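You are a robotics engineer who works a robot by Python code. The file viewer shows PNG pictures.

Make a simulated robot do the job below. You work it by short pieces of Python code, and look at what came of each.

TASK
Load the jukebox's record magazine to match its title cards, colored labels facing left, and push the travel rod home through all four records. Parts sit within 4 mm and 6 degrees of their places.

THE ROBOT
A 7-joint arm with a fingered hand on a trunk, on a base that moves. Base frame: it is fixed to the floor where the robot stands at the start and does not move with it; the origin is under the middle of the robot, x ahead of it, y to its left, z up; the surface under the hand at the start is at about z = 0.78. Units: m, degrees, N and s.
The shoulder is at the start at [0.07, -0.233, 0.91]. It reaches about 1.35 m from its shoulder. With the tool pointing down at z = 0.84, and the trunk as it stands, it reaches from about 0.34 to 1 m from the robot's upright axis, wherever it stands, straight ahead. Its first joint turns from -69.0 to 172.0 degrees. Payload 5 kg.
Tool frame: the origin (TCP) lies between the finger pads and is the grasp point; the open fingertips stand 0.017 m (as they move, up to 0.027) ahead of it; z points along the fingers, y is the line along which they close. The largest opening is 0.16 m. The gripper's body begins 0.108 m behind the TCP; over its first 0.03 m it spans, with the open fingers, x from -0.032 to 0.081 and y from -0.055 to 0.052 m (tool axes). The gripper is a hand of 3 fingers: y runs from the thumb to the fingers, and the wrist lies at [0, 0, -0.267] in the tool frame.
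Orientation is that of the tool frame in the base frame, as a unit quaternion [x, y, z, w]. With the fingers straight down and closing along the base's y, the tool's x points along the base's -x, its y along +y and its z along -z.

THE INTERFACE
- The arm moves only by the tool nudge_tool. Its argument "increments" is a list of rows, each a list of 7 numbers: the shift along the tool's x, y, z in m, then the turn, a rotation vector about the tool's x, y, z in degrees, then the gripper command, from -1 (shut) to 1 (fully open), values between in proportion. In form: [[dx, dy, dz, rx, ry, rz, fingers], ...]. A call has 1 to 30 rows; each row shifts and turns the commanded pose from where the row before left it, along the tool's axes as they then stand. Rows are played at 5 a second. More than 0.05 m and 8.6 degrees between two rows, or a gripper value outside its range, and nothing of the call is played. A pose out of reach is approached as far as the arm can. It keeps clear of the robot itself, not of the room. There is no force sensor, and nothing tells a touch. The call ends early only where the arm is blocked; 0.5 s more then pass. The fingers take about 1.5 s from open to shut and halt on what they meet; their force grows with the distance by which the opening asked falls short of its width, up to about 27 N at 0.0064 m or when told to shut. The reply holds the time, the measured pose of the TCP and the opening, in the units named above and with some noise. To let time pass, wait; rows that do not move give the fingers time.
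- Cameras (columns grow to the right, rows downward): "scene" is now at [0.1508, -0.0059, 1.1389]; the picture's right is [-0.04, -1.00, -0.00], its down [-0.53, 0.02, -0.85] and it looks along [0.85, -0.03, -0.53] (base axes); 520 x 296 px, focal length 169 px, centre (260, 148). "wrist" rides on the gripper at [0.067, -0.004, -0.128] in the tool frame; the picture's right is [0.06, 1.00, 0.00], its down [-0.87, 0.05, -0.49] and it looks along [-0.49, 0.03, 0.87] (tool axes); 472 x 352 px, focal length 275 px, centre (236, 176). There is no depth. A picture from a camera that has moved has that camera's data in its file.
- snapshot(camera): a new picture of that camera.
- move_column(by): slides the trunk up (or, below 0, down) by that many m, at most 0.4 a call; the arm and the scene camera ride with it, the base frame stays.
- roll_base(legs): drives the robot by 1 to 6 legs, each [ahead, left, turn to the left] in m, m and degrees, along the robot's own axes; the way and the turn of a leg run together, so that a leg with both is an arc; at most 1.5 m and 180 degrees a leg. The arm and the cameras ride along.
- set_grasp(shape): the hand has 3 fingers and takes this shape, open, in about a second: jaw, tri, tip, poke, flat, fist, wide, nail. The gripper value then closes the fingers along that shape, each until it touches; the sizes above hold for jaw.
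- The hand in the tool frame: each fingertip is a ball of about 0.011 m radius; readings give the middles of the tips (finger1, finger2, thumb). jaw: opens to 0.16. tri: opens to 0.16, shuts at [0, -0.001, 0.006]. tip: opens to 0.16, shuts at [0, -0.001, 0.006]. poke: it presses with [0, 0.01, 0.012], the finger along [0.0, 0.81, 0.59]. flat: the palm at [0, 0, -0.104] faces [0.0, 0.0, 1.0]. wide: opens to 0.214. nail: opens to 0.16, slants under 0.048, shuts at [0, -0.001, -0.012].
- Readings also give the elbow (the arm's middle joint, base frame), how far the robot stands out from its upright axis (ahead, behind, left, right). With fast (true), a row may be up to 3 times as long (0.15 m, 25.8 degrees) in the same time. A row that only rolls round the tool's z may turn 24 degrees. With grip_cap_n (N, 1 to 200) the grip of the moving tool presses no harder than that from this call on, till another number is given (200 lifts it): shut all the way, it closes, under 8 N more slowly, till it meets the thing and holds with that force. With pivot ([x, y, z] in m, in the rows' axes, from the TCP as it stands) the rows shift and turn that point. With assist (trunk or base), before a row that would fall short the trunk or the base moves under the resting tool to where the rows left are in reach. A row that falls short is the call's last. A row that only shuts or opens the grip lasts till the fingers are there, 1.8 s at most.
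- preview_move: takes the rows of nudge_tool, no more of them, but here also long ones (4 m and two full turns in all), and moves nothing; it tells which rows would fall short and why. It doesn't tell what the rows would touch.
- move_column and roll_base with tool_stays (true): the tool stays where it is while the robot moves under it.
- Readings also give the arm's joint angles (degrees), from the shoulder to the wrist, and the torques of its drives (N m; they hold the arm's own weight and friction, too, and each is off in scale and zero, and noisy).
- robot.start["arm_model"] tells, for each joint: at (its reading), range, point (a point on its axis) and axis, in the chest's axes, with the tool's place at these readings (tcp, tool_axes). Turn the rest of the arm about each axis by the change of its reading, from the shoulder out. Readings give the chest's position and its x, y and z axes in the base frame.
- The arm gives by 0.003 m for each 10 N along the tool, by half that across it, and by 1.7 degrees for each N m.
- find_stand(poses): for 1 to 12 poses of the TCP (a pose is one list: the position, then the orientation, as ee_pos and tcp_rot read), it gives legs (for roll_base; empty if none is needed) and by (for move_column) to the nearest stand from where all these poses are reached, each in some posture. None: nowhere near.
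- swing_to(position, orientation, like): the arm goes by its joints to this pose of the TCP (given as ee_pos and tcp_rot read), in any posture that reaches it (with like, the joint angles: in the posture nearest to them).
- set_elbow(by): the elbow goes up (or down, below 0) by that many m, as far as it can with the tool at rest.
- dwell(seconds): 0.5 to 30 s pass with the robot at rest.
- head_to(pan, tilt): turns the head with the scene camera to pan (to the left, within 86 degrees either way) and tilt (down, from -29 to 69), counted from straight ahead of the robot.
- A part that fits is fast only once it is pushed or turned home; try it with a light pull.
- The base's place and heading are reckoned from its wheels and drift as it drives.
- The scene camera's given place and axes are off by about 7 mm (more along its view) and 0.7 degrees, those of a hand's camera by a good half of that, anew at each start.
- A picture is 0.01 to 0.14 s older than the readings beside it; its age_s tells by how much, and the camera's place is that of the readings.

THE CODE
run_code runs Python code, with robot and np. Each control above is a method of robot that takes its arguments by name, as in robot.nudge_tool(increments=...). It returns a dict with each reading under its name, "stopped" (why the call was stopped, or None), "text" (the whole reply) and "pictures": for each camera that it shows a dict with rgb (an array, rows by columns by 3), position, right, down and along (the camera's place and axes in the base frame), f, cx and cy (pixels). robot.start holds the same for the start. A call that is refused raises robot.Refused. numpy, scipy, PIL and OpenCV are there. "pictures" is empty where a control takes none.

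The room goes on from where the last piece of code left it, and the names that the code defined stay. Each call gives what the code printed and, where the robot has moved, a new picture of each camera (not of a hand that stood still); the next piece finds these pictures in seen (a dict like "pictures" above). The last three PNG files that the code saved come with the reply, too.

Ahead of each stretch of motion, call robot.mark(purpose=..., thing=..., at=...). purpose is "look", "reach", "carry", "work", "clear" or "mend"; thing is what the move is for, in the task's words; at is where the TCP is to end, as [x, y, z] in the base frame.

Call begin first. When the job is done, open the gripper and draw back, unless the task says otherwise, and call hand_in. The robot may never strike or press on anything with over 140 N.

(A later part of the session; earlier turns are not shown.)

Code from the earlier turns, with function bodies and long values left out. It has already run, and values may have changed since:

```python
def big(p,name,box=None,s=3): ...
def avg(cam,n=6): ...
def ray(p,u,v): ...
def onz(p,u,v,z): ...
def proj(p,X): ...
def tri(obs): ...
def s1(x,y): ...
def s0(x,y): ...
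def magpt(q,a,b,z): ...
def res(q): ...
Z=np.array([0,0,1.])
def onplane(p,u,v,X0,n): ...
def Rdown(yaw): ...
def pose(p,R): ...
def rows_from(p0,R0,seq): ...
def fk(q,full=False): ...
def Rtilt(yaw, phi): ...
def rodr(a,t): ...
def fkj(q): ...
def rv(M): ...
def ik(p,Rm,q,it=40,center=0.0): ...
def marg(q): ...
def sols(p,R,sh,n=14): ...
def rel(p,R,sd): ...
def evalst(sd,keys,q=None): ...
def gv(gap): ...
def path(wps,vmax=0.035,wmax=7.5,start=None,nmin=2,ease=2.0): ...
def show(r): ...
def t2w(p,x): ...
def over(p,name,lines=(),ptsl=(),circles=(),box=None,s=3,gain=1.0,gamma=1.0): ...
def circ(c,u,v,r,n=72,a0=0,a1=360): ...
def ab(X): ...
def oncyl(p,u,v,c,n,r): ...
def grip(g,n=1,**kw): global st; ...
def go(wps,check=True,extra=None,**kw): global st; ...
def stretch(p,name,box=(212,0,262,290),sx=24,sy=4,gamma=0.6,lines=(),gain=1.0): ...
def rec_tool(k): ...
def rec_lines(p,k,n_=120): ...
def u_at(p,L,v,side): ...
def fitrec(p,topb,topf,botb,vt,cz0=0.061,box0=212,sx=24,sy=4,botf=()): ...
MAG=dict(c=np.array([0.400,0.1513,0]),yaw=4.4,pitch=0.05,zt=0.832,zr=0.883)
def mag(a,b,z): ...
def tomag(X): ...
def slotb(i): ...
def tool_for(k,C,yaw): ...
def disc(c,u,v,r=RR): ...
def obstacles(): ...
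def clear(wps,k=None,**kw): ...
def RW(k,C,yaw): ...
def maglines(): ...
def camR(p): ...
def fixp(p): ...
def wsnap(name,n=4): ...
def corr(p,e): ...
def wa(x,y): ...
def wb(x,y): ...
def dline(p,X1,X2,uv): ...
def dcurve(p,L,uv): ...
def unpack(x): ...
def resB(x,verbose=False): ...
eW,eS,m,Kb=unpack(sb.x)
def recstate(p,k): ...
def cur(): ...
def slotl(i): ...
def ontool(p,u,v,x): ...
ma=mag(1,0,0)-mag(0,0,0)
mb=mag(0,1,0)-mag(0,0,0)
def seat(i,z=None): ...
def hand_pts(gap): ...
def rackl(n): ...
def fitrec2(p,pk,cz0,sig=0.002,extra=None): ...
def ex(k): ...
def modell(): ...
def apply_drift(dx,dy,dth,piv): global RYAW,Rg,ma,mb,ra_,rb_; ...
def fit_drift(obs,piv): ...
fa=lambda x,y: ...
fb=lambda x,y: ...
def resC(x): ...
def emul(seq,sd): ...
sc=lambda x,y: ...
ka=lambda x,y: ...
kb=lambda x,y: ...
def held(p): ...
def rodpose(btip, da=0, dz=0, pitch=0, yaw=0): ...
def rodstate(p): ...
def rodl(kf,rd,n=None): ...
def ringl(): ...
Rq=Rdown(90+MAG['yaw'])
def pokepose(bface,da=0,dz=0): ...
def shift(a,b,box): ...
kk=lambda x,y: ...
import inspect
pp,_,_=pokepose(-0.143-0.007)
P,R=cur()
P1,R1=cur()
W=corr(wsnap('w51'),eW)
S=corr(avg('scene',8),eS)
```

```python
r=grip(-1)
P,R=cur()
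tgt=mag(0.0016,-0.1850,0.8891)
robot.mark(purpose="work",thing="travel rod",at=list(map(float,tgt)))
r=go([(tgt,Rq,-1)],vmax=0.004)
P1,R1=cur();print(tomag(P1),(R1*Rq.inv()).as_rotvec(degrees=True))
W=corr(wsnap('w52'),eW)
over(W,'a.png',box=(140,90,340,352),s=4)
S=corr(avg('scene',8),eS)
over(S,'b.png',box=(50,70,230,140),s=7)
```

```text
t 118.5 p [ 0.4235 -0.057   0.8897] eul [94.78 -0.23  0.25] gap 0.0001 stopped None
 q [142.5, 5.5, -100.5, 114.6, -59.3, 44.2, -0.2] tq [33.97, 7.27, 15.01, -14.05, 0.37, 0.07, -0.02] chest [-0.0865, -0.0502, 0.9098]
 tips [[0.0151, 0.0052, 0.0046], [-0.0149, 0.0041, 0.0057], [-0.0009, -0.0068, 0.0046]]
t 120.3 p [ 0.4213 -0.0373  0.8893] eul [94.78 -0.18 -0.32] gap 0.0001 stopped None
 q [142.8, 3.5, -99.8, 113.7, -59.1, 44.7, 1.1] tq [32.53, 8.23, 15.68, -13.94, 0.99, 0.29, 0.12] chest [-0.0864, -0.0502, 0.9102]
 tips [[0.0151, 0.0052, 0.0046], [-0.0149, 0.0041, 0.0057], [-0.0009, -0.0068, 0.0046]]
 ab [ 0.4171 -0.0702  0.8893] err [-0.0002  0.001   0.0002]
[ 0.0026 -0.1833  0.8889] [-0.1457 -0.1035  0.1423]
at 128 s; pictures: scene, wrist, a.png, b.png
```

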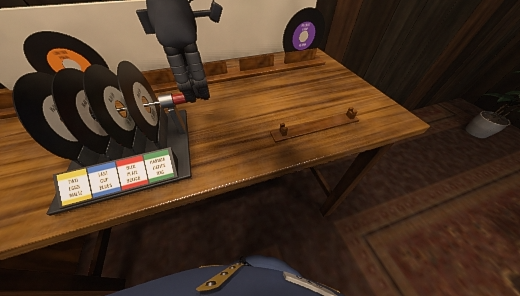

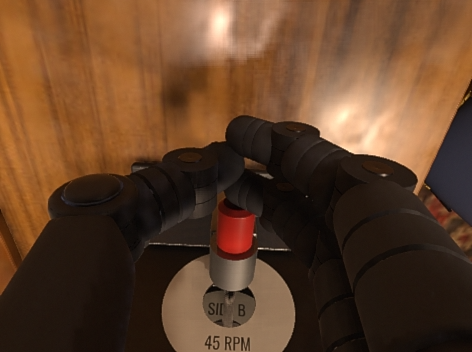

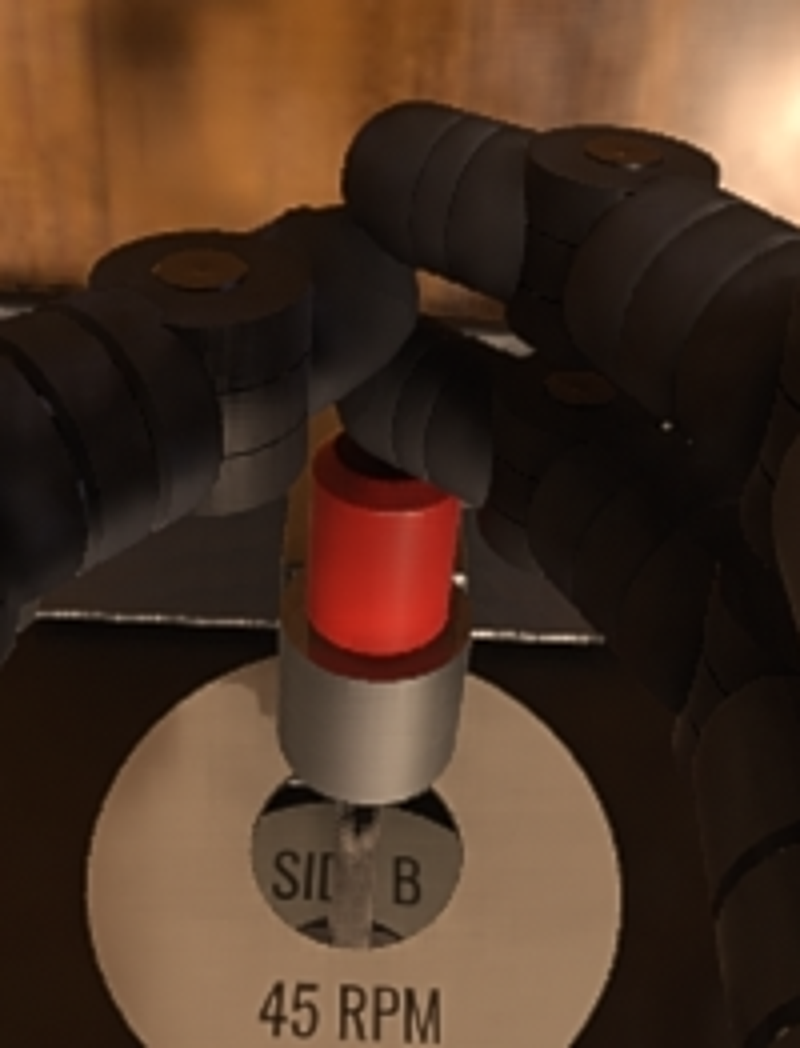

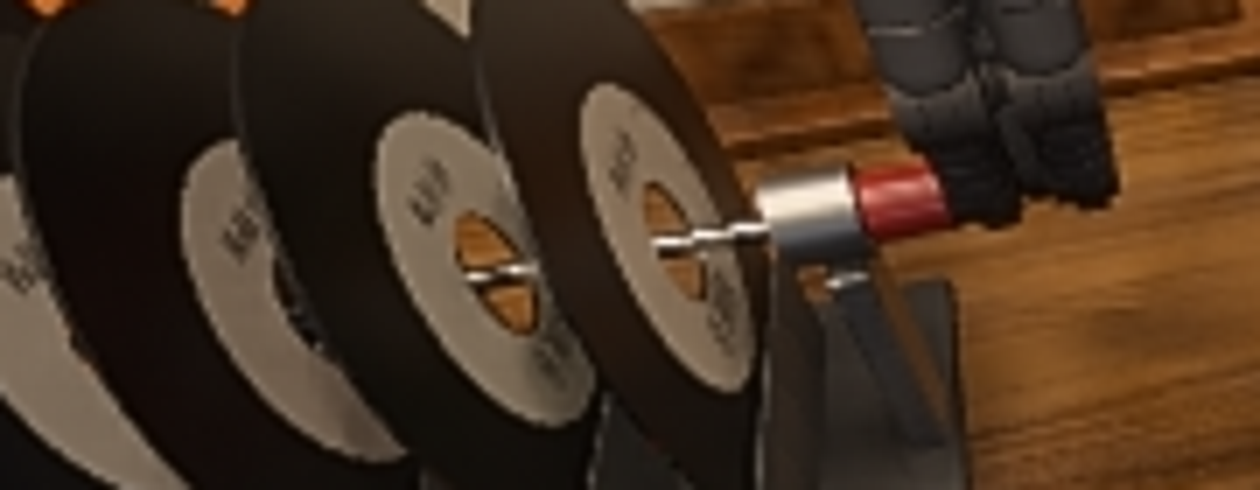

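```python
P,R=cur()
r=go([(P+mb*0.002,R,-1)],vmax=0.002,ease=0.5)
P1,R1=cur();print(tomag(P1),(R1*Rq.inv()).as_rotvec(degrees=True))
W=corr(wsnap('w53'),eW)
over(W,'a.png',box=(190,190,280,310),s=9)
S=corr(avg('scene',8),eS)
over(S,'b.png',box=(50,70,230,140),s=7)
```

```text
t 132.0 p [ 0.4214 -0.0368  0.8886] eul [94.78 -0.09 -0.24] gap 0.0001 stopped None
 q [142.8, 3.4, -99.8, 113.5, -59.2, 44.8, 1.1] tq [34.42, 7.39, 16.74, -16.3, 1.97, -0.22, 0.16] chest [-0.0865, -0.0505, 0.9102]
 tips [[0.0151, 0.0052, 0.0046], [-0.0149, 0.0041, 0.0057], [-0.0009, -0.0068, 0.0046]]
 ab [ 0.4172 -0.0697  0.8886] err [-0.0009 -0.0023 -0.0003]
[ 0.003  -0.1832  0.8883] [-0.2424 -0.0657  0.1558]
at 140 s; pictures: scene, wrist, a.png, b.png
```

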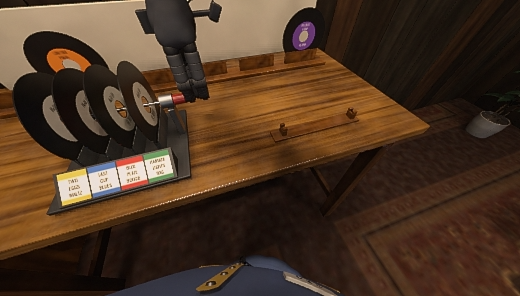

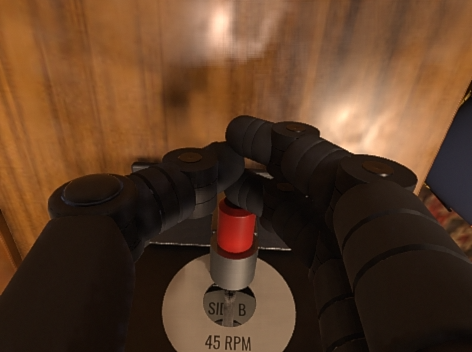

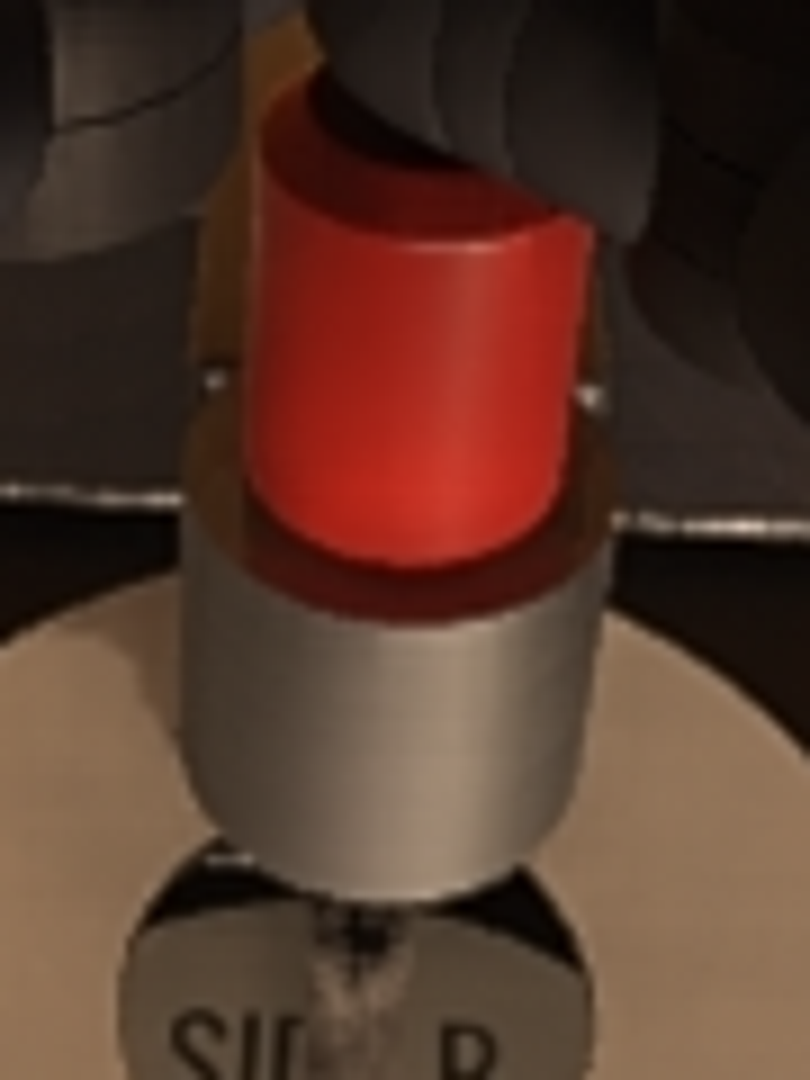

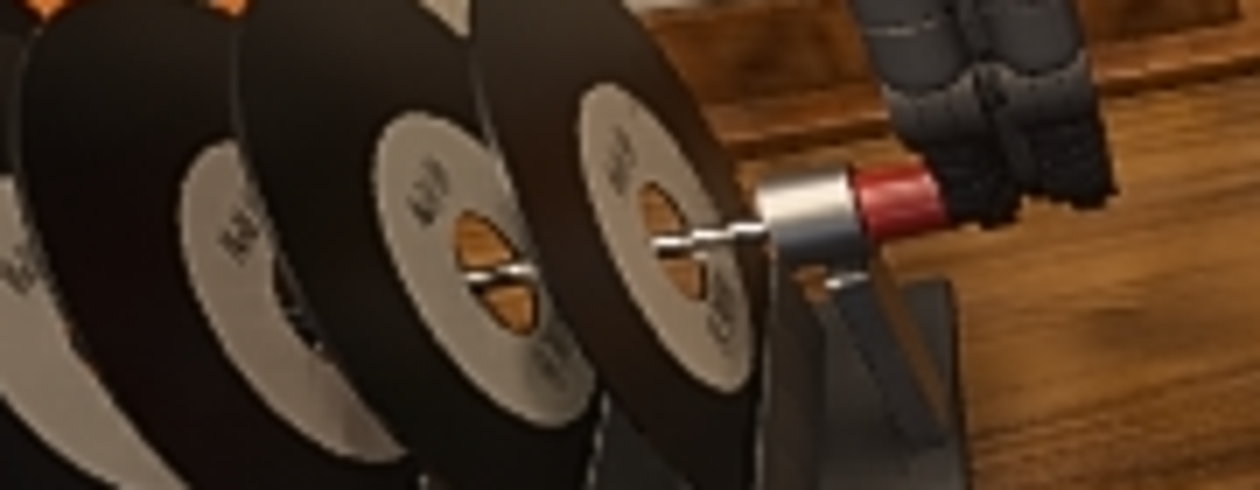

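```python
P,R=cur()
end=mag(0.0,-0.27,0.99)
robot.mark(purpose="clear",thing="travel rod",at=list(map(float,end)))
r=go([(P-mb*0.025+Z*0.003,Rq,-1),(mag(0.002,-0.245,0.93),Rq,0.0),(end,Rq,1)],vmax=0.025)
W=corr(wsnap('w54'),eW)
over(W,'a.png',s=2.5)
S=corr(avg('scene',8),eS)
over(S,'b.png',box=(0,20,230,230),s=5)
over(S,'c.png',s=2.5)
```

```text
t 145.1 p [ 0.4252 -0.1224  0.9904] eul [94.46  0.09  0.24] gap 0.0904 stopped None
 q [150.3, 11.0, -103.9, 110.0, -64.1, 54.5, -12.1] tq [31.71, 4.36, 12.87, -16.37, 0.18, 0.03, 0.01] chest [-0.0869, -0.0505, 0.9101]
 tips [[0.0152, 0.0554, 0.0061], [-0.0147, 0.0549, 0.0067], [0.0002, -0.0573, 0.0049]]
 ab [ 0.4143 -0.1554  0.9904] err [-0.0015  0.0007  0.0004]
at 146 s; pictures: scene, wrist, a.png, b.png, c.png
```

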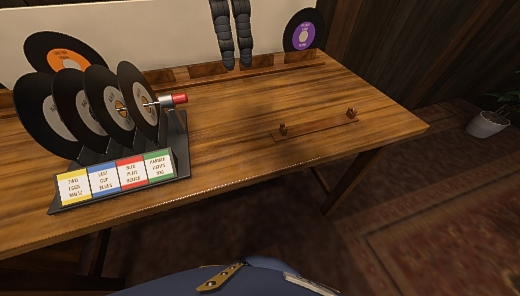

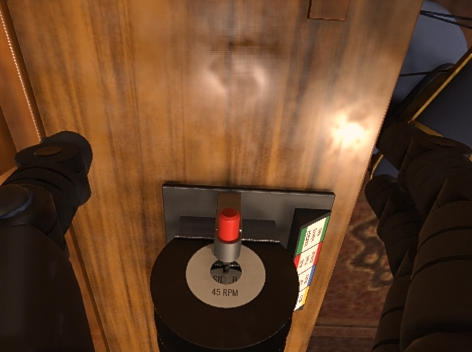

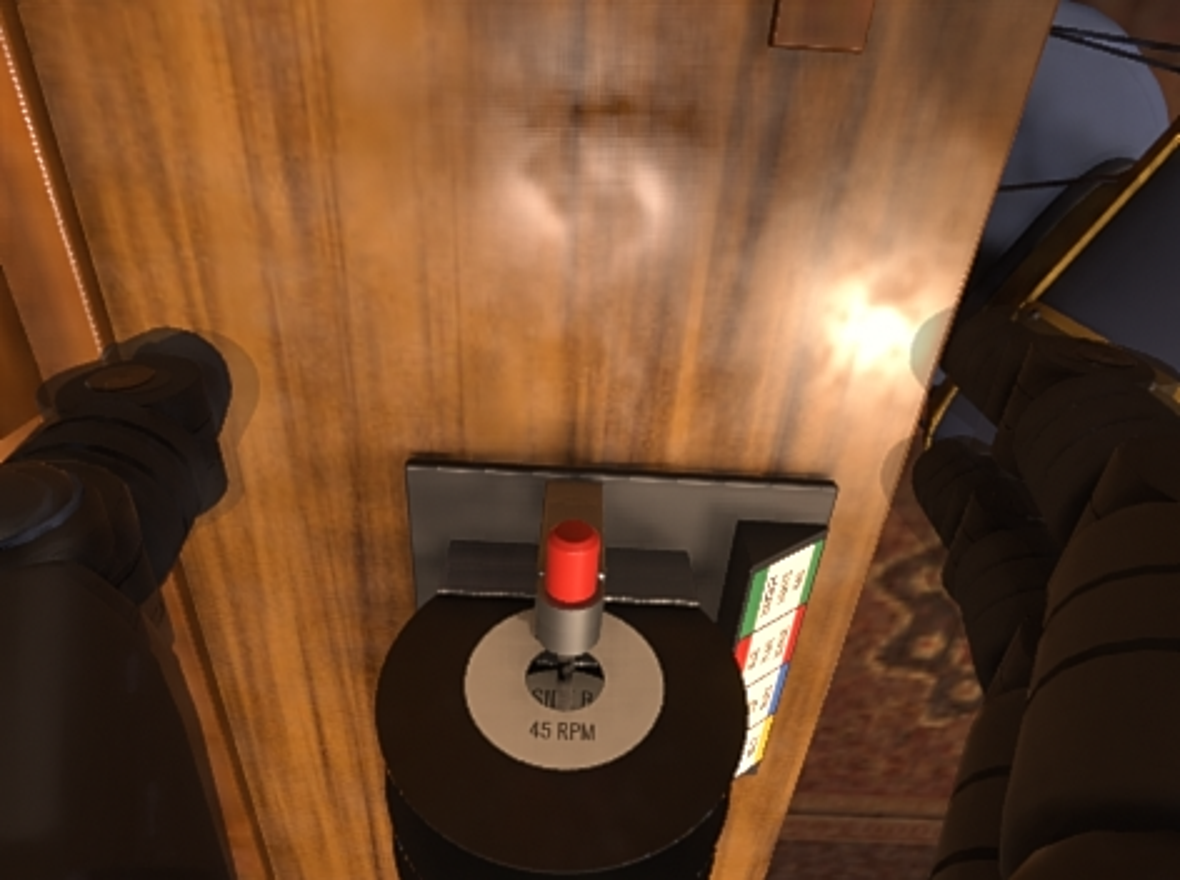

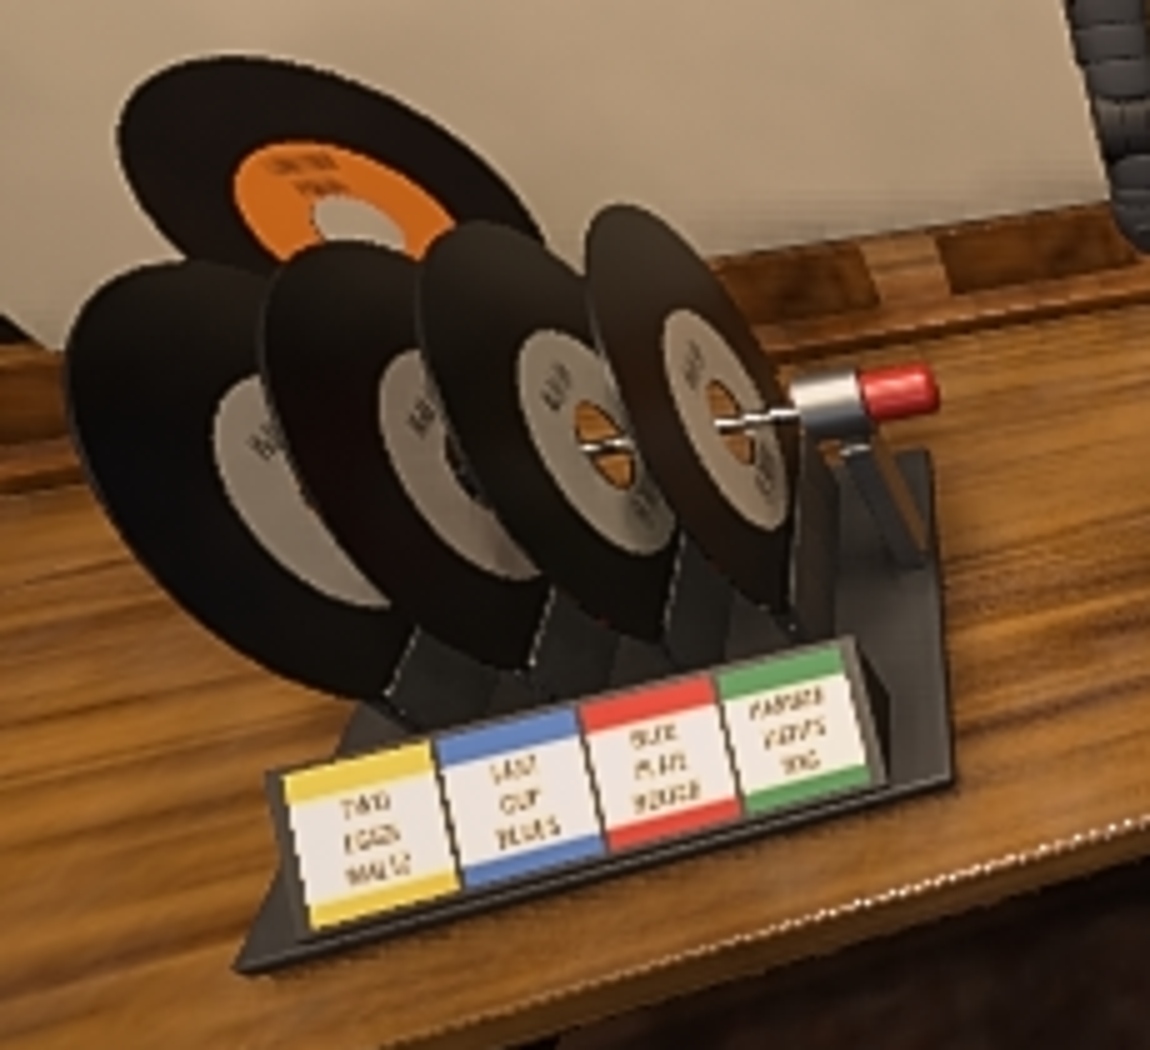

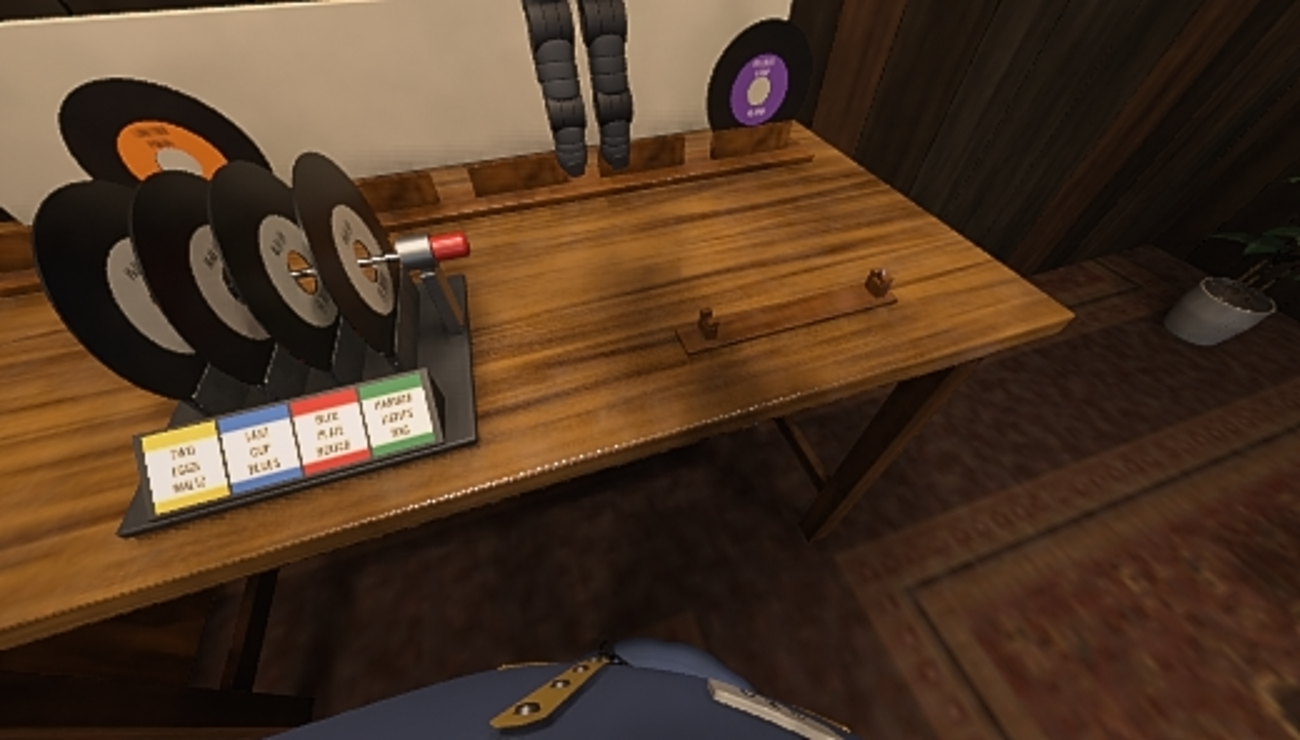

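```python
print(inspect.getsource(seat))
W=corr(wsnap('w55'),eW)
S=corr(avg('scene',10),eS)
L=[]
for i in range(4):
    s=seat(i); c=s[0] if isinstance(s,tuple) else s
    print(i,tomag(c))
    L+= [circ(c,ma,Z,0.0875,80)]
over(S,'b.png',box=(0,50,200,180),s=6,lines=L+rodl(mag(0,-0.130,MAG['zr']),mb),gamma=0.7)
over(W,'a.png',box=(140,180,340,352),s=6,lines=L[2:]+ringl(),gamma=0.7)
```

```text
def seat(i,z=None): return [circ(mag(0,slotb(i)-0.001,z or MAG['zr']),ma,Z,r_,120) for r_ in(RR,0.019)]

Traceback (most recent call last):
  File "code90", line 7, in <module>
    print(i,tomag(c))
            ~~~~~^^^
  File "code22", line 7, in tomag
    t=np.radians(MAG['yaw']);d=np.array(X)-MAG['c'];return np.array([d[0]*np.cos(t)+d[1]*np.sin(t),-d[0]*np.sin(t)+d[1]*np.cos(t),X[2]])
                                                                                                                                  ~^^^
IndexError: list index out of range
at 146 s; pictures: none, as the robot has not moved
```

```python
print([slotb(i) for i in range(5)])
idx=[i for i in range(5) if abs(slotb(i))<0.08]
L=sum([seat(i) for i in idx],[])
over(S,'b.png',box=(0,50,200,180),s=6,lines=L+rodl(mag(0,-0.130,MAG['zr']),mb),gamma=0.7)
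over(W,'a.png',box=(140,180,340,352),s=6,lines=L[-2:]+ringl(),gamma=0.7)
```

```text
[0.125, 0.07500000000000001, 0.025, -0.025, -0.07500000000000001]
at 146 s; pictures: b.png, a.png
```

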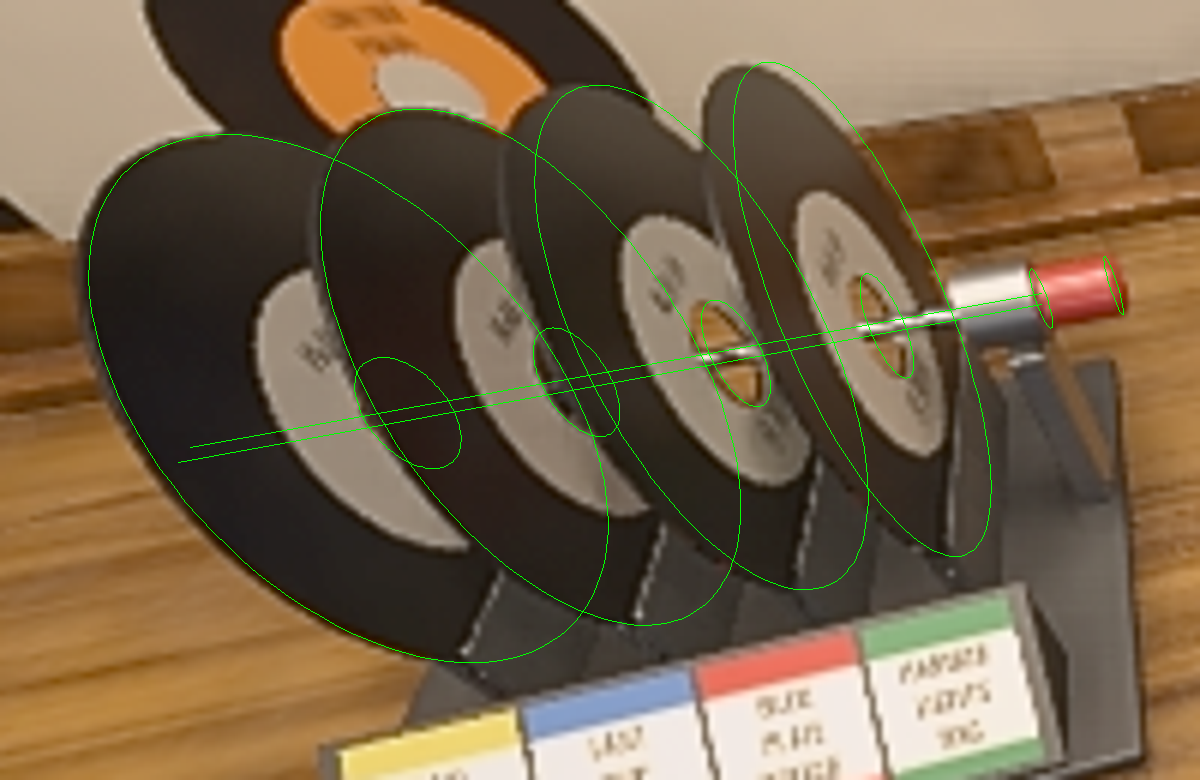

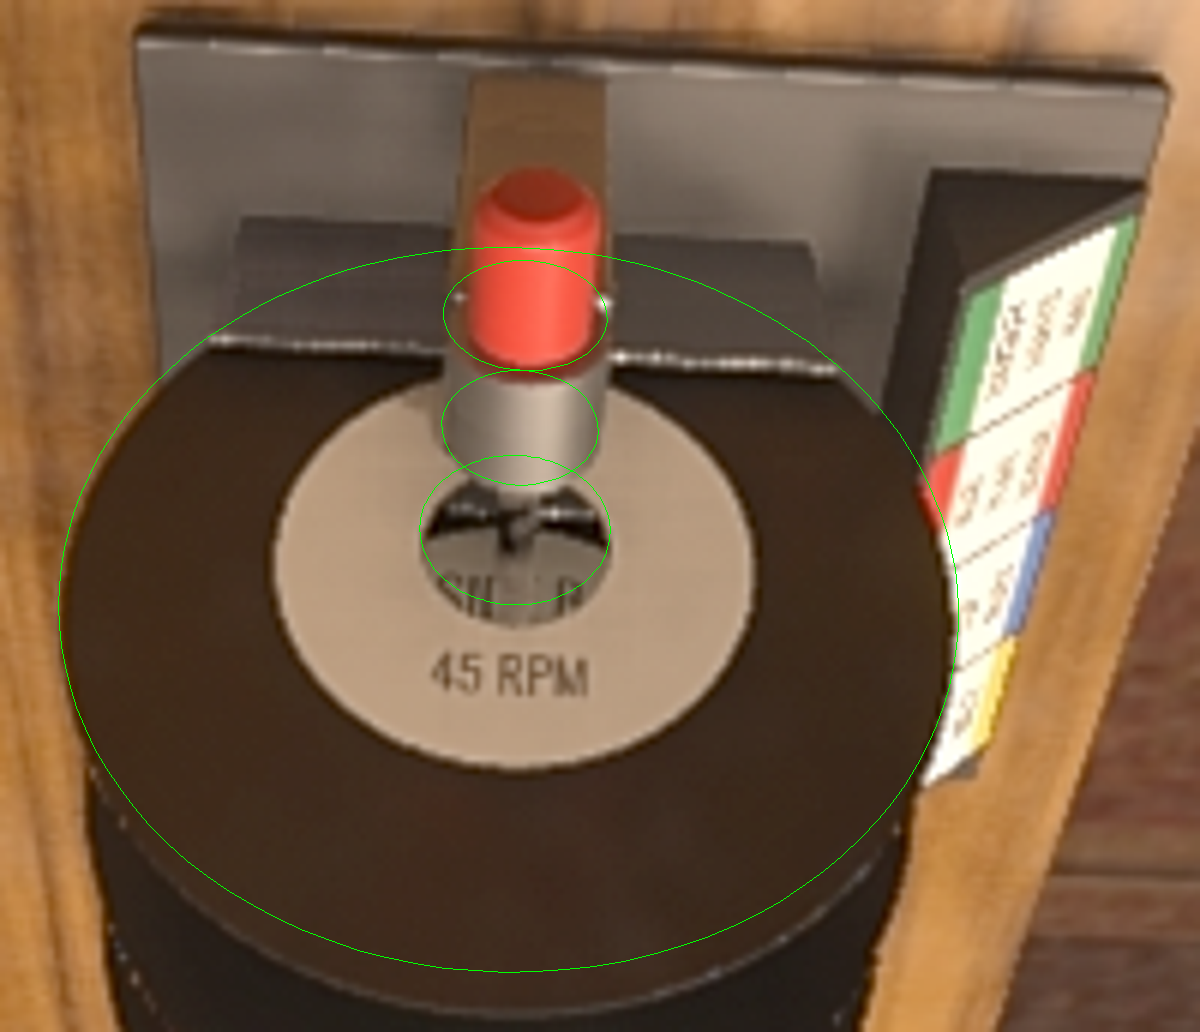

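Request:
hand_in()

```text
Handed in.
```

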